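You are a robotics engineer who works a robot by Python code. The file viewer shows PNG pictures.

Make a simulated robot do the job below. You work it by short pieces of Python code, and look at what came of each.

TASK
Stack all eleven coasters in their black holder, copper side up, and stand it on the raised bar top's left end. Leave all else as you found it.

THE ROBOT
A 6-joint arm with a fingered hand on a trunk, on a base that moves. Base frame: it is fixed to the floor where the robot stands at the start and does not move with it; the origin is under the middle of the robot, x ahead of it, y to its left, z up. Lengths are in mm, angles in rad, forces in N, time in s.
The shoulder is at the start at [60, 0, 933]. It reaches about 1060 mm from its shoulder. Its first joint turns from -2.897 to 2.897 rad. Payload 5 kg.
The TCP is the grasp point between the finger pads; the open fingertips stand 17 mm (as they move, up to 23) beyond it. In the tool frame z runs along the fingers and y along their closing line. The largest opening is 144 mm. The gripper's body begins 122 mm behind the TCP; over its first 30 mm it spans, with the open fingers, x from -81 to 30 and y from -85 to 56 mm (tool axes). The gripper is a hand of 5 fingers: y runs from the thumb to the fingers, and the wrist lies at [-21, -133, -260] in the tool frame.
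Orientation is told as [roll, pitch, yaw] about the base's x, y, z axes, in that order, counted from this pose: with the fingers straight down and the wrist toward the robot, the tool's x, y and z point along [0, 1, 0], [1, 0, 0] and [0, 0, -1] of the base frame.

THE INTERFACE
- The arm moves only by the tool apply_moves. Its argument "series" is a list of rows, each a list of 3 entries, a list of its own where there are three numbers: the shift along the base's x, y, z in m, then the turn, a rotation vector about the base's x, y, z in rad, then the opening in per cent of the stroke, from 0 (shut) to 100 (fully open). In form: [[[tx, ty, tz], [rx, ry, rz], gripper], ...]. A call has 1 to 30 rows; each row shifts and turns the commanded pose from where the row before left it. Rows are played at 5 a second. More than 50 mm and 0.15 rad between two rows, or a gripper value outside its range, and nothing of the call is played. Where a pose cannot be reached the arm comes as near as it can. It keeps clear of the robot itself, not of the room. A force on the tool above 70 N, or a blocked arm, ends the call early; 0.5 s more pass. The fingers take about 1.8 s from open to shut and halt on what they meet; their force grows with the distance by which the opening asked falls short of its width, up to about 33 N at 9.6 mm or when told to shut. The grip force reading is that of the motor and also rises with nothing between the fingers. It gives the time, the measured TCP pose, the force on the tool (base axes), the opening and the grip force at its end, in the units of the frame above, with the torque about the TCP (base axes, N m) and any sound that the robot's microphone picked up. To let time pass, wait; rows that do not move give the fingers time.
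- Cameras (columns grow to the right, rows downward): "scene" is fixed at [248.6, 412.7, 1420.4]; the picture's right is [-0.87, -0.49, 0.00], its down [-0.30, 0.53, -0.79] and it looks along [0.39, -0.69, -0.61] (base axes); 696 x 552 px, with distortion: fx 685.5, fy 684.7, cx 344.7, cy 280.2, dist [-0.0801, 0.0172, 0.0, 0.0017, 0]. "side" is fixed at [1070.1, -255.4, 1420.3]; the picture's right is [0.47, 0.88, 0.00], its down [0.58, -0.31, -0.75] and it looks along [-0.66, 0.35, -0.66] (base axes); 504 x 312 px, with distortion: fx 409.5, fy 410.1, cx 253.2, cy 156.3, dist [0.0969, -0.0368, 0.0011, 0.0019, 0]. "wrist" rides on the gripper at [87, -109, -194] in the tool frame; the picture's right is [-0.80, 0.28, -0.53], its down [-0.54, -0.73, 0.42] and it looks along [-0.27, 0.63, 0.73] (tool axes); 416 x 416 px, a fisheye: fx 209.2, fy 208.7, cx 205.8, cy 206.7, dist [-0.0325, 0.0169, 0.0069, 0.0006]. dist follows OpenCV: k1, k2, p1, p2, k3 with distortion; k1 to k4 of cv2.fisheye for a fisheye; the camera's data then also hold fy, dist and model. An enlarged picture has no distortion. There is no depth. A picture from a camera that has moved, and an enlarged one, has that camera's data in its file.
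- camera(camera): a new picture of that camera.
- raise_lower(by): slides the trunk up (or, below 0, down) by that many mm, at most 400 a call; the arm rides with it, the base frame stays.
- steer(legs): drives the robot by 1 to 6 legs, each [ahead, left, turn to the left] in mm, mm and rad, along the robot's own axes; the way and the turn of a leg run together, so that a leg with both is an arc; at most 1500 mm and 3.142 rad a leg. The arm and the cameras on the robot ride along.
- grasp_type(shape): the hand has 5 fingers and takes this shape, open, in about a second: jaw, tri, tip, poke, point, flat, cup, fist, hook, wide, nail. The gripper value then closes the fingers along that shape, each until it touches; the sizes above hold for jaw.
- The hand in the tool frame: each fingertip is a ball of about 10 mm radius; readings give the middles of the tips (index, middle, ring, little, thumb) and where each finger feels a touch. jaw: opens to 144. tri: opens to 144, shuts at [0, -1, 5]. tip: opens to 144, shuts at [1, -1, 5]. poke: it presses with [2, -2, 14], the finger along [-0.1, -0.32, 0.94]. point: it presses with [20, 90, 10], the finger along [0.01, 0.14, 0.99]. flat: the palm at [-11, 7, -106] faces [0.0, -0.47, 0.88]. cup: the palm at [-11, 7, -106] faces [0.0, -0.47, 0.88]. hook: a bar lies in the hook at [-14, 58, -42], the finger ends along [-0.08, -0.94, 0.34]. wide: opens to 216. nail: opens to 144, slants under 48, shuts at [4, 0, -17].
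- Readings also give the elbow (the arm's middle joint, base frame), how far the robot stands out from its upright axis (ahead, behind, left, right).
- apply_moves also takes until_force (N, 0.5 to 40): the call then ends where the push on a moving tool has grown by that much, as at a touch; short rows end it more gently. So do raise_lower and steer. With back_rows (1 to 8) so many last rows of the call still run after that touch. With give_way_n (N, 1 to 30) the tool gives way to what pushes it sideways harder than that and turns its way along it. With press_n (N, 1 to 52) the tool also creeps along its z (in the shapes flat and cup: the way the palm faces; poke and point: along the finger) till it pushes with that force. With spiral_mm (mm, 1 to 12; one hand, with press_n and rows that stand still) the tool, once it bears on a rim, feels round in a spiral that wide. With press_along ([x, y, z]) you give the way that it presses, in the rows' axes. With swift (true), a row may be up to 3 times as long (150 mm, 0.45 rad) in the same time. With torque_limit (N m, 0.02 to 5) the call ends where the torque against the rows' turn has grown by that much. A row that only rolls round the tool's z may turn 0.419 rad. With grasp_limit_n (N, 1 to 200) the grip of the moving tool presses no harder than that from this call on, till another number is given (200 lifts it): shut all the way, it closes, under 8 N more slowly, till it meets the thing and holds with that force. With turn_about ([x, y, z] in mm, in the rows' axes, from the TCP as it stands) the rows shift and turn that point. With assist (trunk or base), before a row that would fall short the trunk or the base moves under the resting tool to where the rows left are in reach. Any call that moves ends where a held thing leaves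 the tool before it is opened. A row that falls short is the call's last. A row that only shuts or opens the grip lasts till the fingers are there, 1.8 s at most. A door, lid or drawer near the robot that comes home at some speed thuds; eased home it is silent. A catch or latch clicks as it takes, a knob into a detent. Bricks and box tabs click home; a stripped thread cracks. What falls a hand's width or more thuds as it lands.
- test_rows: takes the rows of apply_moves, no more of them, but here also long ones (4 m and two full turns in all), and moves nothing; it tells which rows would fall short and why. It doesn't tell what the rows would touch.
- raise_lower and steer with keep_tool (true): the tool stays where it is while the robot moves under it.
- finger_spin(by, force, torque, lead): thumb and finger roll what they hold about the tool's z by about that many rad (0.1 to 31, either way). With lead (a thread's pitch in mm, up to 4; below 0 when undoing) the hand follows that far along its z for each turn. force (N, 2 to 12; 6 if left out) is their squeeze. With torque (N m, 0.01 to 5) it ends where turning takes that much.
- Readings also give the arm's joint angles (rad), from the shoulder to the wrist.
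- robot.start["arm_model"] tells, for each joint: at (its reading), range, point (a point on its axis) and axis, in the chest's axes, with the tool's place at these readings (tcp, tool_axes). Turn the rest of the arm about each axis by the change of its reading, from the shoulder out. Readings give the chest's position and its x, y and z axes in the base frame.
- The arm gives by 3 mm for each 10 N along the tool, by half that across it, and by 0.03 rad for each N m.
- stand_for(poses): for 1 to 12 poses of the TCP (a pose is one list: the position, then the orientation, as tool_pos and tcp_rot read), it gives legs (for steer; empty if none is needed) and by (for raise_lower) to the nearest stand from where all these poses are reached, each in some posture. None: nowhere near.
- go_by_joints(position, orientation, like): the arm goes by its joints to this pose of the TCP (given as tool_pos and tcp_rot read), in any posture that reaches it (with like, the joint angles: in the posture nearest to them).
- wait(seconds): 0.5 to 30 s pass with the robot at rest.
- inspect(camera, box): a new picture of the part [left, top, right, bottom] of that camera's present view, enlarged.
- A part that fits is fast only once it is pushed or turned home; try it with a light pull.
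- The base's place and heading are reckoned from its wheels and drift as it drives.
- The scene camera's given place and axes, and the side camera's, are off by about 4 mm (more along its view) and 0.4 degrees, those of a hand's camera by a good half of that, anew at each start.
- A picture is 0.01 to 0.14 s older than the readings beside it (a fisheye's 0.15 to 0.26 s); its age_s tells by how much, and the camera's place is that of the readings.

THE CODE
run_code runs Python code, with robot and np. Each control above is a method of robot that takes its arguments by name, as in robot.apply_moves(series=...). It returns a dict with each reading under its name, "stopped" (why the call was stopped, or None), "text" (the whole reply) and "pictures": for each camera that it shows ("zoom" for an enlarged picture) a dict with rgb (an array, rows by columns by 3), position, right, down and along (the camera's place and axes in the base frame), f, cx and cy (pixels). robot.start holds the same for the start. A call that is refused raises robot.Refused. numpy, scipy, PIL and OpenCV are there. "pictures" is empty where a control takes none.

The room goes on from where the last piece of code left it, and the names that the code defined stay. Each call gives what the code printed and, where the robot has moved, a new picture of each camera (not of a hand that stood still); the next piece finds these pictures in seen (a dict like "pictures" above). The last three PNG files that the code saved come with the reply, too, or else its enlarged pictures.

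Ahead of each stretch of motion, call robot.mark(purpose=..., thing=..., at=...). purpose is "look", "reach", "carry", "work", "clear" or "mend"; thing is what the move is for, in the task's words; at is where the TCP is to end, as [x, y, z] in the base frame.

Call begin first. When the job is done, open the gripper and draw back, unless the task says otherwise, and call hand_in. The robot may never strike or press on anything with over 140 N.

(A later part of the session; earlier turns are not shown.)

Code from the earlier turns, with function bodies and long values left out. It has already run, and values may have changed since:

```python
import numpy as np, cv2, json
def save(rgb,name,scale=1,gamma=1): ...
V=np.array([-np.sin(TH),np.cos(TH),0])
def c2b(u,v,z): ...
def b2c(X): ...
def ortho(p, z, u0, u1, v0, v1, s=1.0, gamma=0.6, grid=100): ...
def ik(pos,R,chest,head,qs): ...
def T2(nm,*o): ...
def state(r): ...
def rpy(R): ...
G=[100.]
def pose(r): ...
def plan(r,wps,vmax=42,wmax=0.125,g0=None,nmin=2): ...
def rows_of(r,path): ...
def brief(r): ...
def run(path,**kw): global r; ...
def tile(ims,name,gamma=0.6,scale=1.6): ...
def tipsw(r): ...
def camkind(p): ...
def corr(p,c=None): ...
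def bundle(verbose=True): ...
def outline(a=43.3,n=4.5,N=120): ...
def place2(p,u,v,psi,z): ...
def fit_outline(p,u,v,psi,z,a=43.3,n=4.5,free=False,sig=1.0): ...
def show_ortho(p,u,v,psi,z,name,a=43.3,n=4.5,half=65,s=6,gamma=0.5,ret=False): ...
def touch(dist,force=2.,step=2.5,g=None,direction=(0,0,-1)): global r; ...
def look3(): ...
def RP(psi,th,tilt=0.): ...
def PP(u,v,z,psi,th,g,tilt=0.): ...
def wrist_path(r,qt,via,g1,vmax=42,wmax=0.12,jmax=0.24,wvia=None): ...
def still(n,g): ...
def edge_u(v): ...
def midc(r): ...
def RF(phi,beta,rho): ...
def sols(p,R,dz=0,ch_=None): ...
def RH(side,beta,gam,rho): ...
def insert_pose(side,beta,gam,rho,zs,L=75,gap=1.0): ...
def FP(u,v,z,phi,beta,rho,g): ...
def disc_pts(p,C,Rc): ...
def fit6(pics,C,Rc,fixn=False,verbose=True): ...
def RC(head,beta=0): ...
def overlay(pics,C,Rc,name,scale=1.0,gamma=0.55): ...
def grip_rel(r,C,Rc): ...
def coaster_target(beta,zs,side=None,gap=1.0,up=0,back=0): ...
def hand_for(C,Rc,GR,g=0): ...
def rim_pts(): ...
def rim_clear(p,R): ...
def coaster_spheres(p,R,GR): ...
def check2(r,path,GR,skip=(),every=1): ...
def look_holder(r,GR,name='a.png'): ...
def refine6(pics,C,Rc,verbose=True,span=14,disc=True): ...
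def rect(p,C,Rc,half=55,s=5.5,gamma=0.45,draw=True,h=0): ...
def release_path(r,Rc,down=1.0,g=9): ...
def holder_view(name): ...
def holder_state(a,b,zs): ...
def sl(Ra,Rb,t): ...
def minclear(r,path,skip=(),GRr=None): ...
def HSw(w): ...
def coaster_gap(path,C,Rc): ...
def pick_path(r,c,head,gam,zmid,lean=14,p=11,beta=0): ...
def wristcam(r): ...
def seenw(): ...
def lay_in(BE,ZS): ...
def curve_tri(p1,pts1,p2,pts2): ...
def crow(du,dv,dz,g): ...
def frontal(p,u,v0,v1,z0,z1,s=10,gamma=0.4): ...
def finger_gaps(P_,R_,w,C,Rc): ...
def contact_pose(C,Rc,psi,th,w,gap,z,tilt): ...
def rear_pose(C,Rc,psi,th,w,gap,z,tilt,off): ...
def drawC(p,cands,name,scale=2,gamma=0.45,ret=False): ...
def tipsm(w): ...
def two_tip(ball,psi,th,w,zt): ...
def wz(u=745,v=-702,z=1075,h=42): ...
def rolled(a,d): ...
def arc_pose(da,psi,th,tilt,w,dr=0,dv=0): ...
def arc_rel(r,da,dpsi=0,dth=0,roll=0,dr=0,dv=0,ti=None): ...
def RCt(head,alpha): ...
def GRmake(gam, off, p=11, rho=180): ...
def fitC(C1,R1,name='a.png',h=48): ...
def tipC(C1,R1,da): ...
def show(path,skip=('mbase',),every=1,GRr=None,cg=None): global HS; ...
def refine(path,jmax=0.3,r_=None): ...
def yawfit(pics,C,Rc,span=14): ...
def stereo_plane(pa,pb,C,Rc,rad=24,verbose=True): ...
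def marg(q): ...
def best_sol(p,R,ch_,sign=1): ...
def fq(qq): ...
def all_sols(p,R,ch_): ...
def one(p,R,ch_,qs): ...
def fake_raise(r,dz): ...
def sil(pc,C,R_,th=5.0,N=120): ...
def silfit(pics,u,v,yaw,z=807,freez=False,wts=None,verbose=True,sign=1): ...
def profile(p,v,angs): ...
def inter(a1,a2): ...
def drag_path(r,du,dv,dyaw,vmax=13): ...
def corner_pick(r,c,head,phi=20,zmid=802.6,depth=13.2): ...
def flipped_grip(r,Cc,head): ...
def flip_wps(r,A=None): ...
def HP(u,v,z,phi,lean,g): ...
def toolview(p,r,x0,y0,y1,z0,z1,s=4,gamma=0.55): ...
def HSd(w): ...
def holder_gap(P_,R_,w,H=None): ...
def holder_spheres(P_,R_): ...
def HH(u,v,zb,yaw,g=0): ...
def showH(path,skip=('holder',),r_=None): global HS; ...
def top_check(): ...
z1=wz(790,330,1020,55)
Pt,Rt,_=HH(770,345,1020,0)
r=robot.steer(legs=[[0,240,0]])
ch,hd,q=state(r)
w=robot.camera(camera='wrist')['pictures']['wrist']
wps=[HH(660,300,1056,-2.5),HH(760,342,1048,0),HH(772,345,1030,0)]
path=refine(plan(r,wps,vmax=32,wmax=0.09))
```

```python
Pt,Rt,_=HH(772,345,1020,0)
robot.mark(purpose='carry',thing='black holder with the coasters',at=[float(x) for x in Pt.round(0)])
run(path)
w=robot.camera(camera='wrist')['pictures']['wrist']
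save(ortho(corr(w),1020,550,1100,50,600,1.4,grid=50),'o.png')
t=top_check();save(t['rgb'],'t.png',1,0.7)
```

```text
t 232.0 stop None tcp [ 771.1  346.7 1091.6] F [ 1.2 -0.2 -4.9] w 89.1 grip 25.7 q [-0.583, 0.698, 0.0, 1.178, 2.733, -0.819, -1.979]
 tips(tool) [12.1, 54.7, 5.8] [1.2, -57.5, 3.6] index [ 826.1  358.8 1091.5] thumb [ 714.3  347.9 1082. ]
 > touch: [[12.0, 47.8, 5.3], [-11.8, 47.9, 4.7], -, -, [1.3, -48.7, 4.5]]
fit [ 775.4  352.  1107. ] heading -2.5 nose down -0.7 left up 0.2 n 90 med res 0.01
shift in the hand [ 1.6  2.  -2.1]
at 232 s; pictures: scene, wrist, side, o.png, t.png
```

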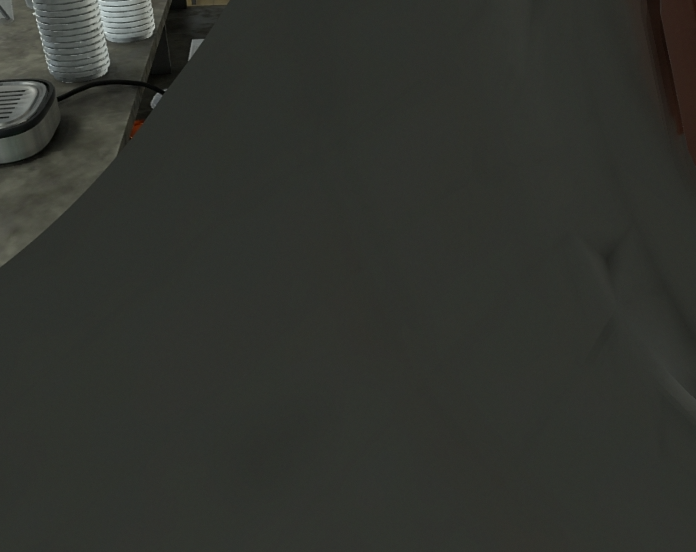

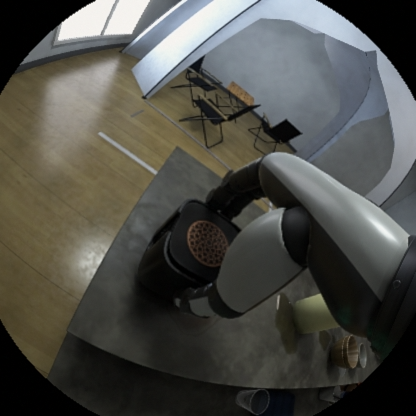

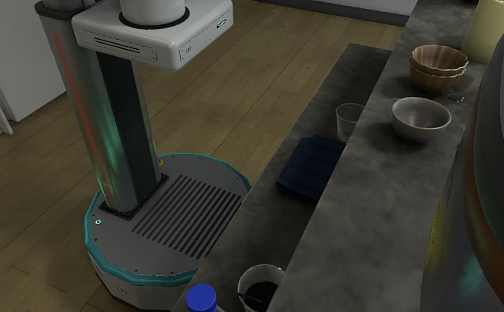

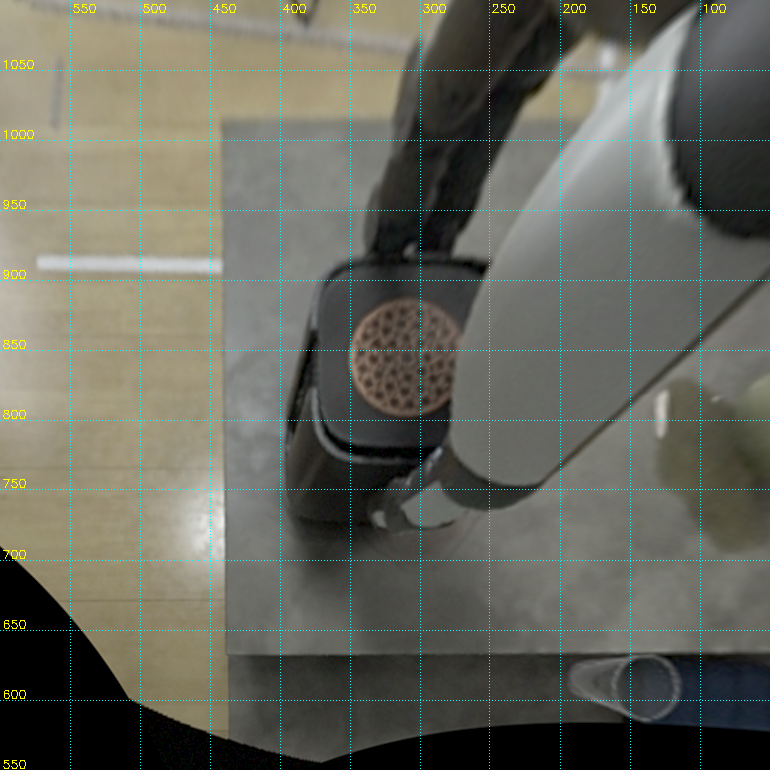

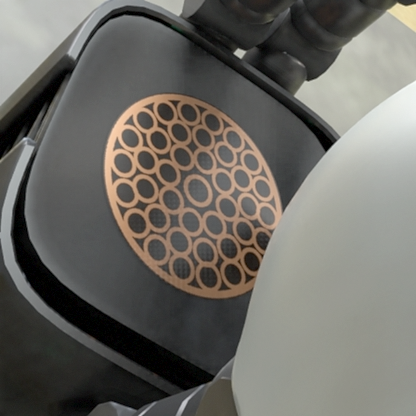

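```python
touch(16,force=4.5,step=2.5)
r=robot.wait(seconds=0.5);brief(r);print(r['contact_force'],r['ft_torque'])
t=top_check();save(t['rgb'],'t.png',1,0.7)
```

```text
t 233.7 stop stopped in row 6: the force on the tool changed by as much as was asked; the commanded pose now lies on the row's line, as far along as the tool got tcp [ 771.8  348.  1083.1] F [-0.1  0.3 -4.2] w 89.2 grip 25.9 q [-0.581, 0.705, 0.0, 1.187, 2.719, -0.801, -1.97]
 tips(tool) [12.1, 54.7, 5.8] [1.2, -57.5, 3.6] index [ 826.8  360.2 1082.9] thumb [ 715.   349.2 1073.6]
 > touch: [[11.3, 48.2, 4.8], [-12.0, 48.5, 6.4], -, -, [0.8, -49.4, 4.7]]
 > stopped in row 6: the force on the tool changed by as much as was asked; the commanded pose now lies on the row's line, as far along as the tool got
t 234.2 stop None tcp [ 771.8  347.4 1083.2] F [ 0.2  0.7 -4.4] w 89.2 grip 26.3 q [-0.581, 0.703, 0.0, 1.19, 2.717, -0.798, -1.969]
 tips(tool) [12.1, 54.7, 5.8] [1.2, -57.5, 3.6] index [ 826.8  359.6 1083. ] thumb [ 715.   348.6 1073.7]
 > mean force: [-0.04, -0.1, -3.92]
 > touch: [[11.8, 48.1, 4.8], [-11.7, 47.4, 4.9], -, -, [1.2, -49.2, 4.5]]
[-0.3, 0.7, -4.4] [-0.05, 0.07, 0.01]
fit [ 775.   352.7 1098.3] heading -2.7 nose down -0.6 left up 0.1 n 90 med res 0.01
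shift in the hand [ 0.5  1.9 -2.3]
at 234 s; pictures: scene, wrist, side, t.png
```

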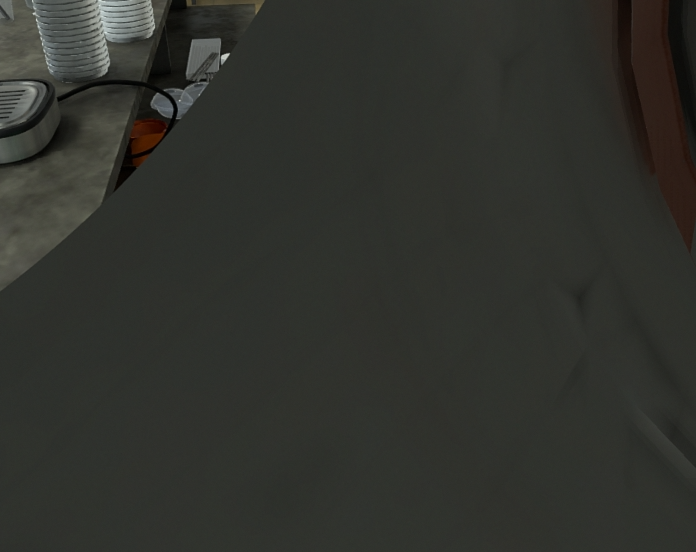

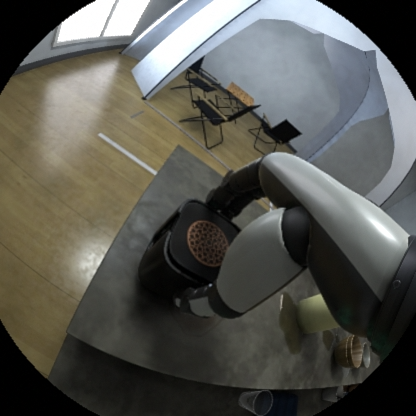

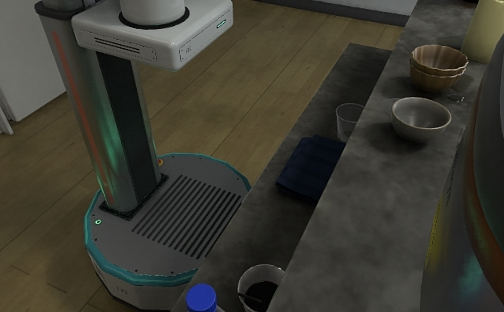

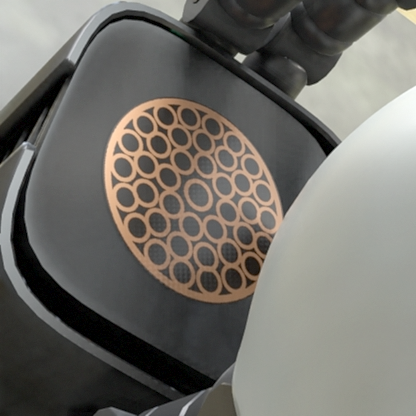

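```python
r=robot.apply_moves(series=[crow(0,0,-0.8,0),crow(0,0,-0.7,0)]+still(2,0));brief(r);print(r['contact_force'],r['ft_torque'])
# prepare the retreat (nothing moves)
```

```text
t 235.1 stop None tcp [ 771.9  347.7 1083. ] F [-0.2  0.6 -3.3] w 88.6 grip 26.3 q [-0.581, 0.705, 0.0, 1.187, 2.719, -0.799, -1.97]
 tips(tool) [12.1, 54.7, 5.8] [-0.2, -56.6, 3.5] index [ 826.9  359.9 1082.8] thumb [ 715.9  347.5 1073.7]
 > mean force: [-0.01, 0.06, -2.88]
 > touch: [[12.4, 47.4, 4.6], [-11.8, 48.4, 5.3], -, -, [-0.3, -48.0, 4.5]]
[-0.5, 0.4, -3.3] [-0.04, 0.09, 0.0]
at 235 s; pictures: scene, wrist, side
```

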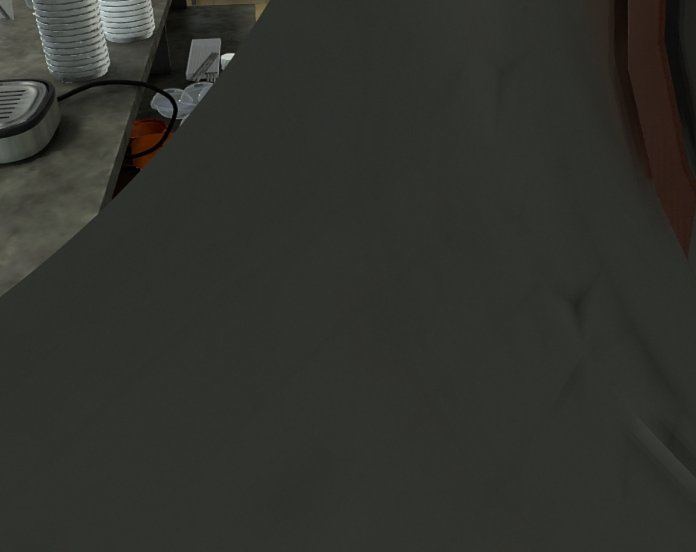

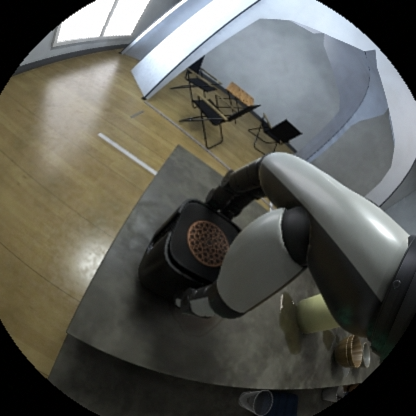

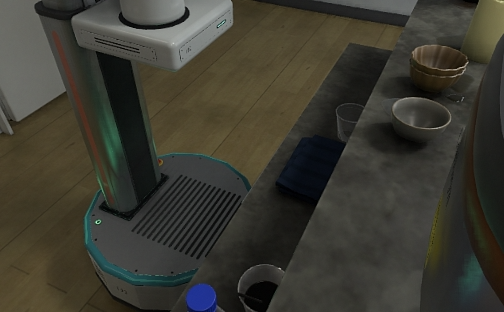

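```python
P0,R0_=pose(r);c0=b2c(P0);print(c0)
gs=G[0];G[0]=88
wps=[(c2b(c0[0],c0[1],c0[2]+25),R0_,88),(c2b(c0[0]-5,c0[1]-1,c0[2]+52),R0_,88),(c2b(c0[0]-70,c0[1]-12,c0[2]+72),R0_,88),(c2b(590,305,1165),R0_,88)]
pathR=refine(plan(r,wps,vmax=34))
show(pathR,skip=('holder',))
print(robot.test_rows(series=rows_of(r,pathR)[:30])['text'])
G[0]=gs
```

```text
[ 771.89  347.75 1083.  ]
0 [ 772.  348. 1100.] 88 [-0.58  0.7   1.16  2.75 -0.84 -1.99] dq 0.04 e 0.0 [('bar', (58, 1)), ('candle', (191, 15)), ('counter', (277, 1))] 
1 [ 769.  347. 1131.] 88 [-0.59  0.67  1.13  2.8  -0.9  -2.02] dq 0.06 e 0.0 [('bar', (88, 1)), ('candle', (192, 15)), ('counter', (307, 1))] 
2 [ 744.  343. 1147.] 88 [-0.6   0.58  1.23  2.79 -0.9  -1.99] dq 0.09 e 0.0 [('bar', (104, 1)), ('candle', (192, 15)), ('counter', (323, 1))] 
3 [ 714.  338. 1153.] 88 [-0.62  0.5   1.35  2.75 -0.88 -1.94] dq 0.12 e 0.0 [('bar', (111, 1)), ('candle', (193, 42)), ('counter', (330, 1))] 
4 [ 684.  332. 1158.] 88 [-0.64  0.41  1.46  2.72 -0.87 -1.9 ] dq 0.11 e 0.0 [('bar', (116, 1)), ('candle', (195, 42)), ('counter', (334, 1))] 
5 [ 654.  324. 1161.] 88 [-0.67  0.33  1.57  2.69 -0.86 -1.85] dq 0.11 e 0.0 [('bar', (127, 1)), ('candle', (200, 41)), ('counter', (338, 1))] 
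6 [ 624.  316. 1164.] 88 [-0.69  0.25  1.67  2.66 -0.86 -1.81] dq 0.1 e 0.0 [('bar', (136, 27)), ('candle', (206, 40)), ('bowl2', (336, 13))] 
7 [ 600.  308. 1165.] 88 [-0.71  0.18  1.75  2.64 -0.86 -1.77] dq 0.08 e 0.0 [('bar', (137, 27)), ('candle', (213, 40)), ('bowl2', (333, 13))] 
8 [ 590.  305. 1165.] 88 [-0.72  0.16  1.78  2.63 -0.86 -1.76] dq 0.03 e 0.0 [('bar', (137, 27)), ('candle', (217, 40)), ('bowl2', (333, 13))] 
every row is in reach
fingertips at the last pose, as now bent (base frame): [[333.0, 637.0, 1164.0], [347.0, 617.0, 1164.0], [303.0, 556.0, 1255.0], [312.0, 541.0, 1262.0], [250.0, 561.0, 1153.0]]
at 235 s; pictures: scene, wrist, side
```

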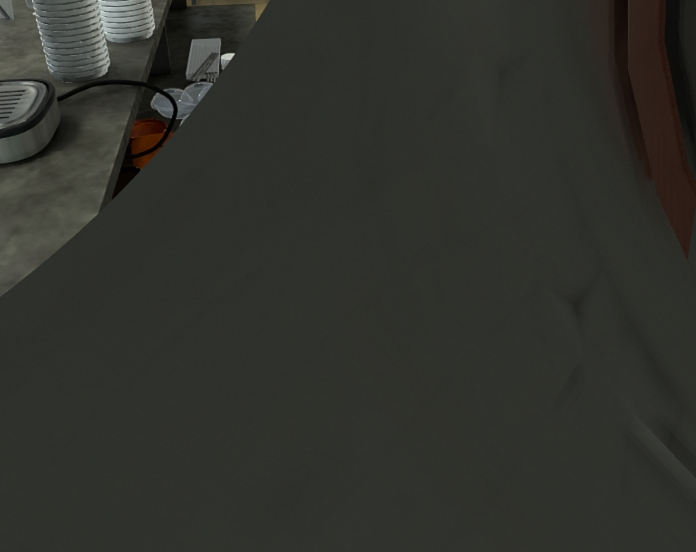

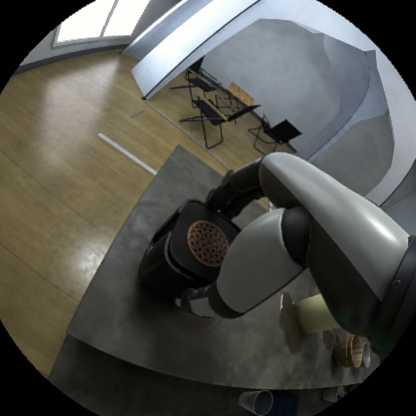

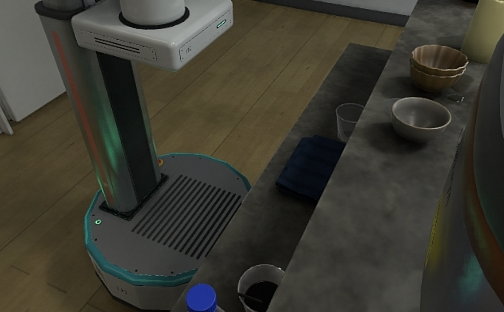

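```python
robot.mark(purpose='clear',thing='black holder with the coasters',at=[float(x) for x in c2b(590,305,1165).round(0)])
r=robot.apply_moves(series=[crow(0,0,0,66),crow(0,0,0,90)]);G[0]=90;brief(r);print(r['text'][-500:])
t=wz(774,350,1098,50);save(t['rgb'],'t.png',1,0.7)
```

```text
t 236.8 stop None tcp [ 771.6  347.9 1082.4] F [0.  0.  0.1] w 129.8 grip 0.0 q [-0.583, 0.707, 0.0, 1.19, 2.709, -0.792, -1.963]
 tips(tool) [13.9, 75.1, 6.2] [-0.4, -77.3, 4.7] index [ 846.9  362.1 1084.3] thumb [ 695.3  347.3 1069.5]
 > mean force: [0.01, 0.05, 0.08]
6.2], [-12.6, 75.1, 5.7], [-35.3, -10.0, -79.8], [-51.2, -12.2, -88.1], [-0.4, -77.3, 4.7]]
joint angles: [-0.583, 0.707, 0.0, 1.19, 2.709, -0.792, -1.963]
elbow: [163.2, 243.3, 1420.7]
joints allow a turn about the tool's z of: [0.698, -0.175]
trunk travel left (down, up): [-587.0, 3.0]
robot x, y, heading: [22.6, -36.0, 0.632]
stands out: [874.0, 319.0, 491.0, 319.0]
chest position: [24.9, -31.3, 1178.4]
chest axes: [[0.8054, 0.5928, -0.0014], [-0.5928, 0.8054, -0.0015], [0.0003, 0.0021, 1.0]]
at 237 s; pictures: scene, wrist, side, t.png
```

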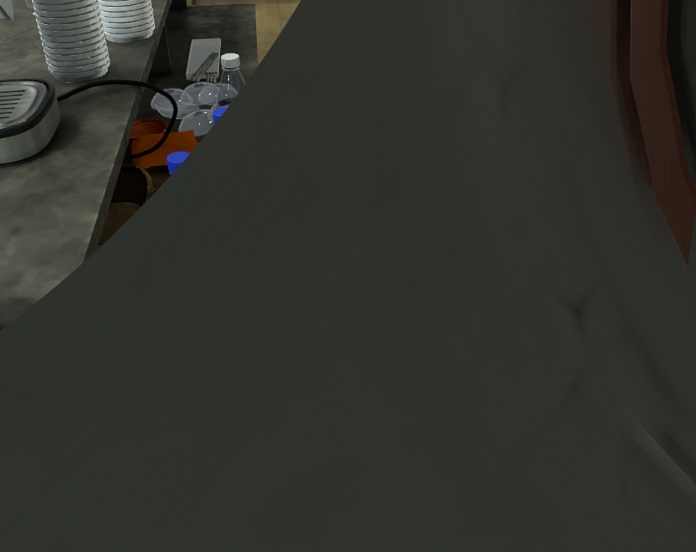

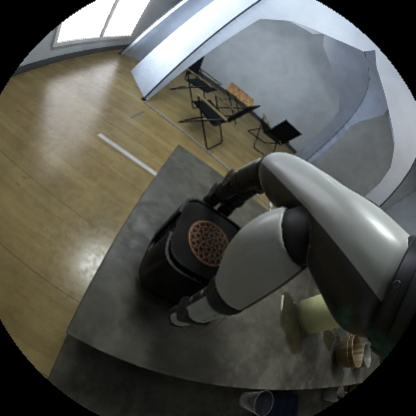

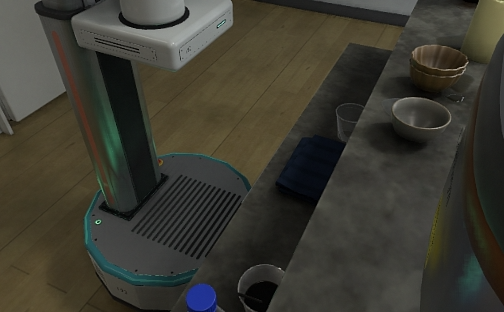

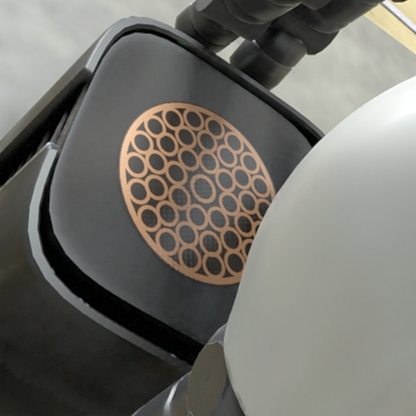

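```python
P0,R0_=pose(r);c0=b2c(P0)
wps=[(c2b(c0[0],c0[1],c0[2]+25),R0_,90),(c2b(c0[0]-4,c0[1]-1,c0[2]+52),R0_,90),(c2b(c0[0]-70,c0[1]-12,c0[2]+72),R0_,95),(c2b(560,295,1160),R0_,100)]
robot.mark(purpose='clear',thing='black holder with the coasters',at=[float(x) for x in c2b(560,295,1160).round(0)])
pathR=refine(plan(r,wps,vmax=36))
run(pathR)
t=wz(774,350,1065,40);save(t['rgb'],'t.png',2,0.6)
w=robot.camera(camera='wrist')['pictures']['wrist']
save(w['rgb'],'w.png',2,0.7)
save(ortho(corr(w),1020,550,1100,-100,600,1.3,grid=50),'o.png')
```

```text
t 239.1 stop None tcp [ 559.2  296.4 1158.4] F [-0.6  0.3  0.7] w 139.4 grip 0.1 q [-0.744, 0.08, 0.0, 1.89, 2.583, -0.84, -1.695]
 tips(tool) [13.1, 81.5, 4.5] [-0.7, -81.2, 2.5] index [ 640.7  309.8 1163.2] thumb [ 478.8  295.5 1146.7]
at 239 s; pictures: scene, wrist, side, t.png, w.png, o.png
```

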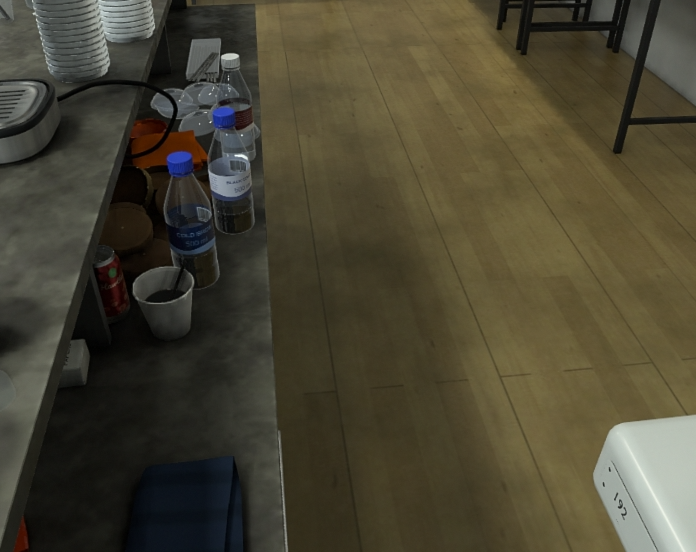

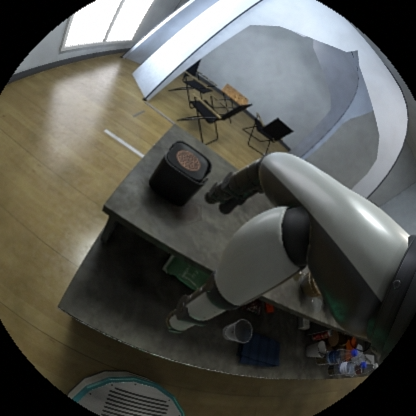

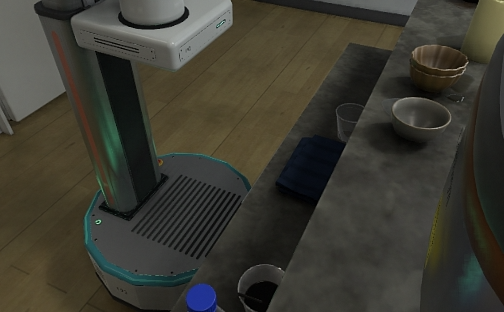

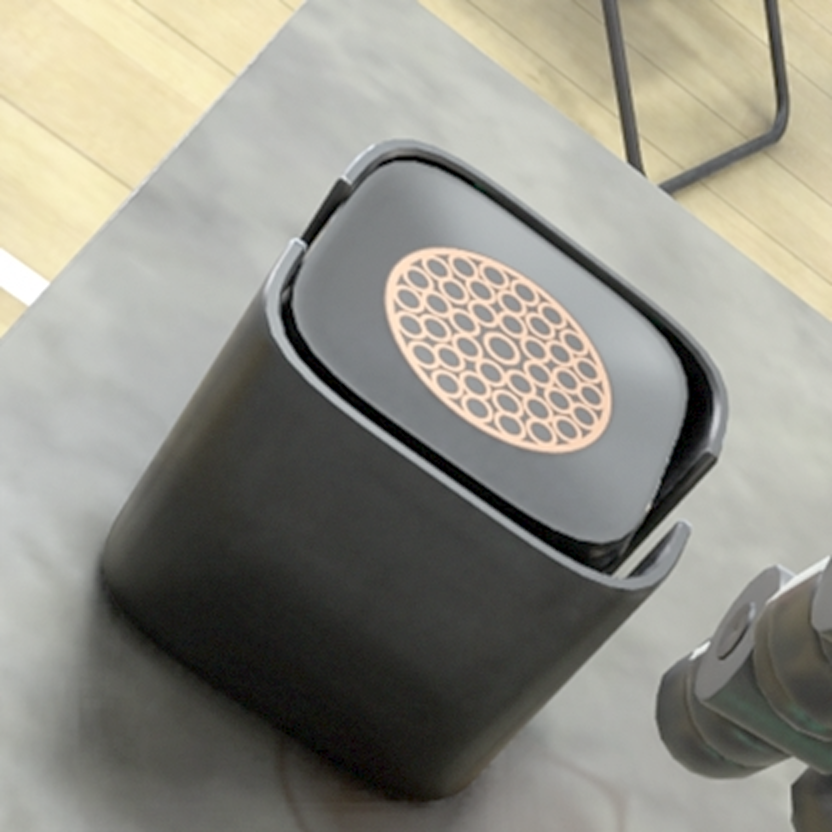

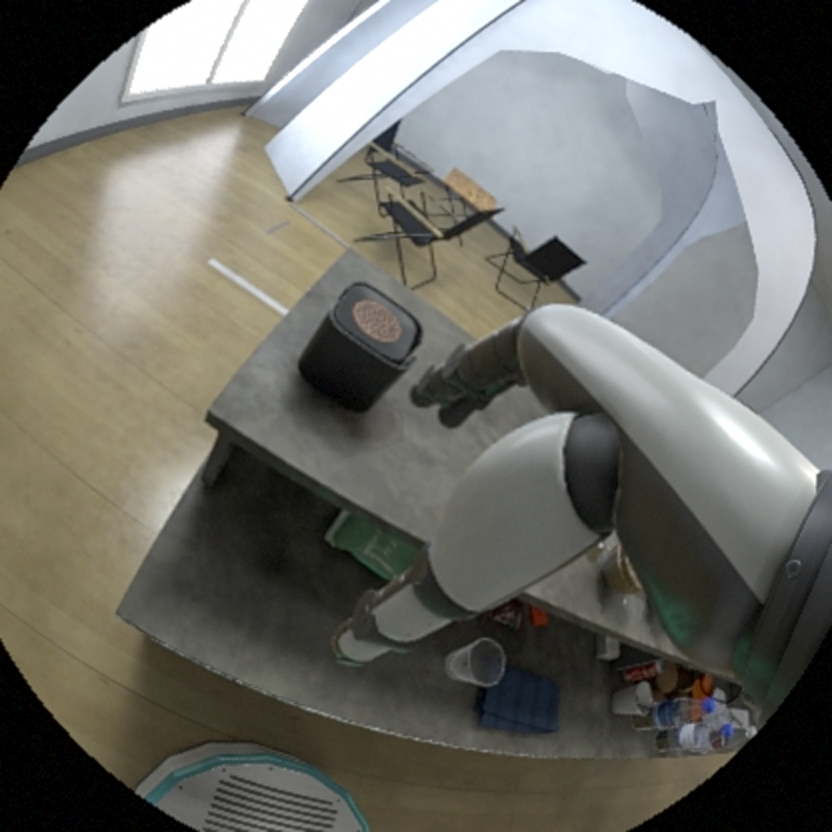

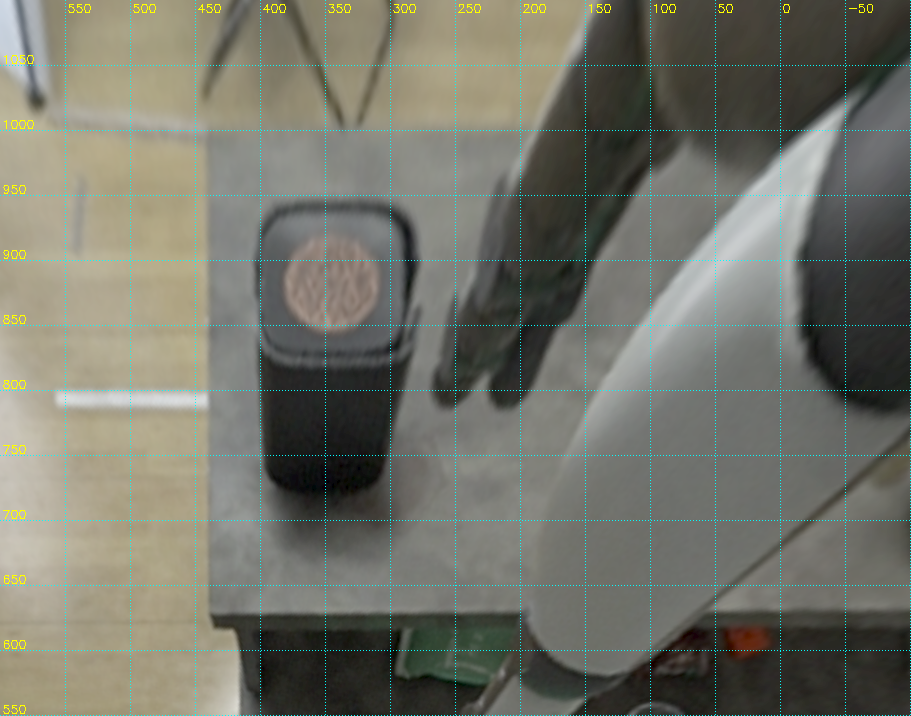

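```python
for cam,sc in (('scene',1),('side',1.4)):
    a=robot.start['pictures'][cam]['rgb'];b=robot.camera(camera=cam)['pictures'][cam]['rgb']
    save(np.hstack([a,b]),cam+'_cmp.png',sc,0.7)
```

```text
at 239 s; pictures: scene_cmp.png, side_cmp.png
```

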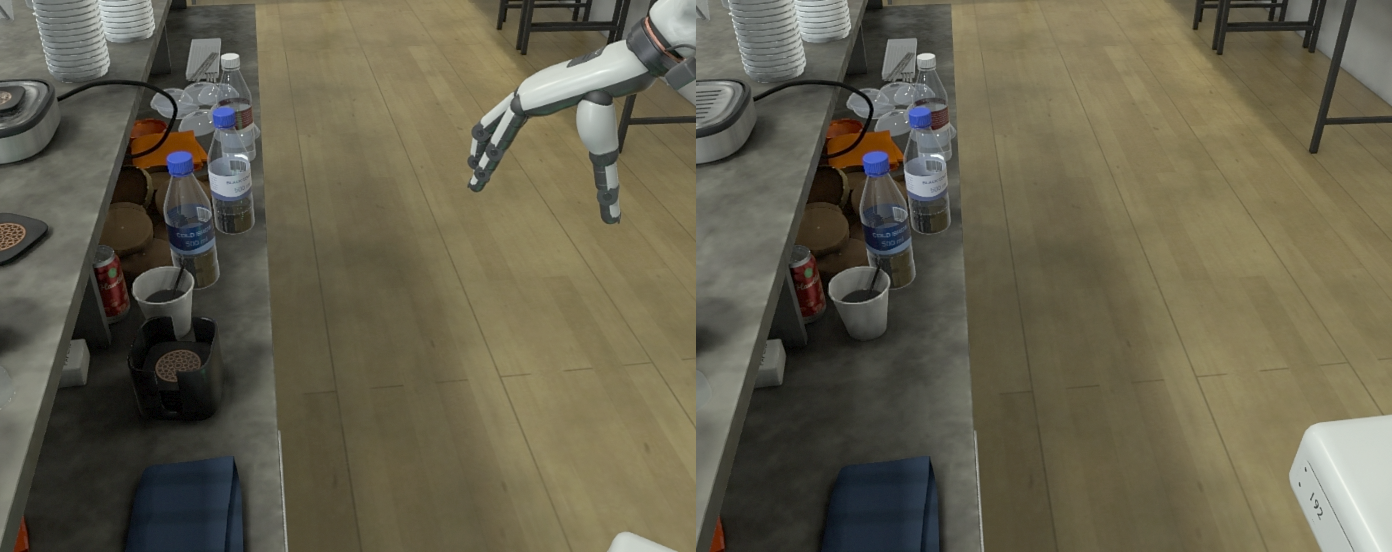

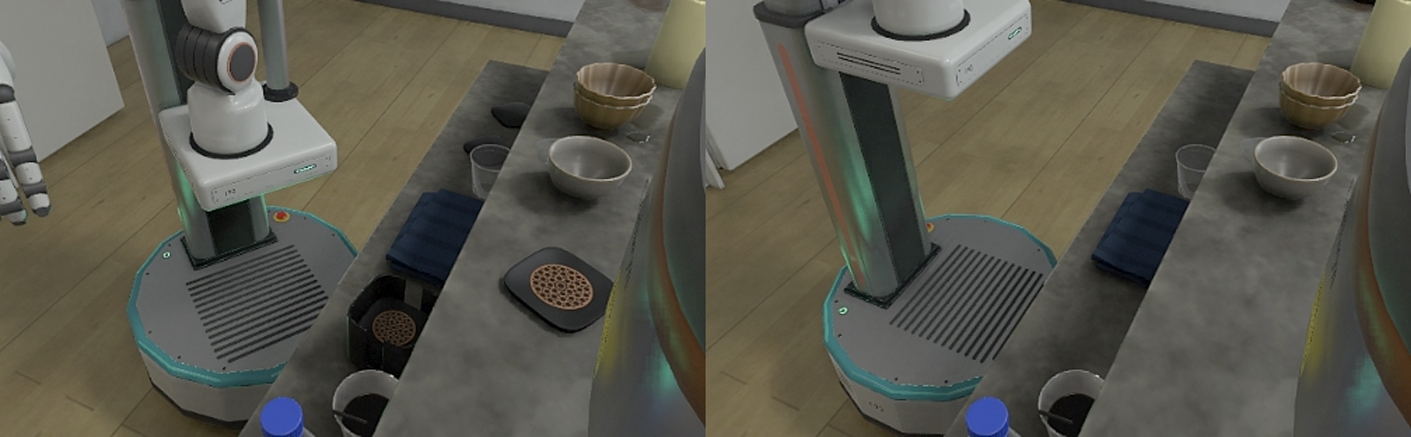

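Request:
hand_in()

```text
Handed in.
```

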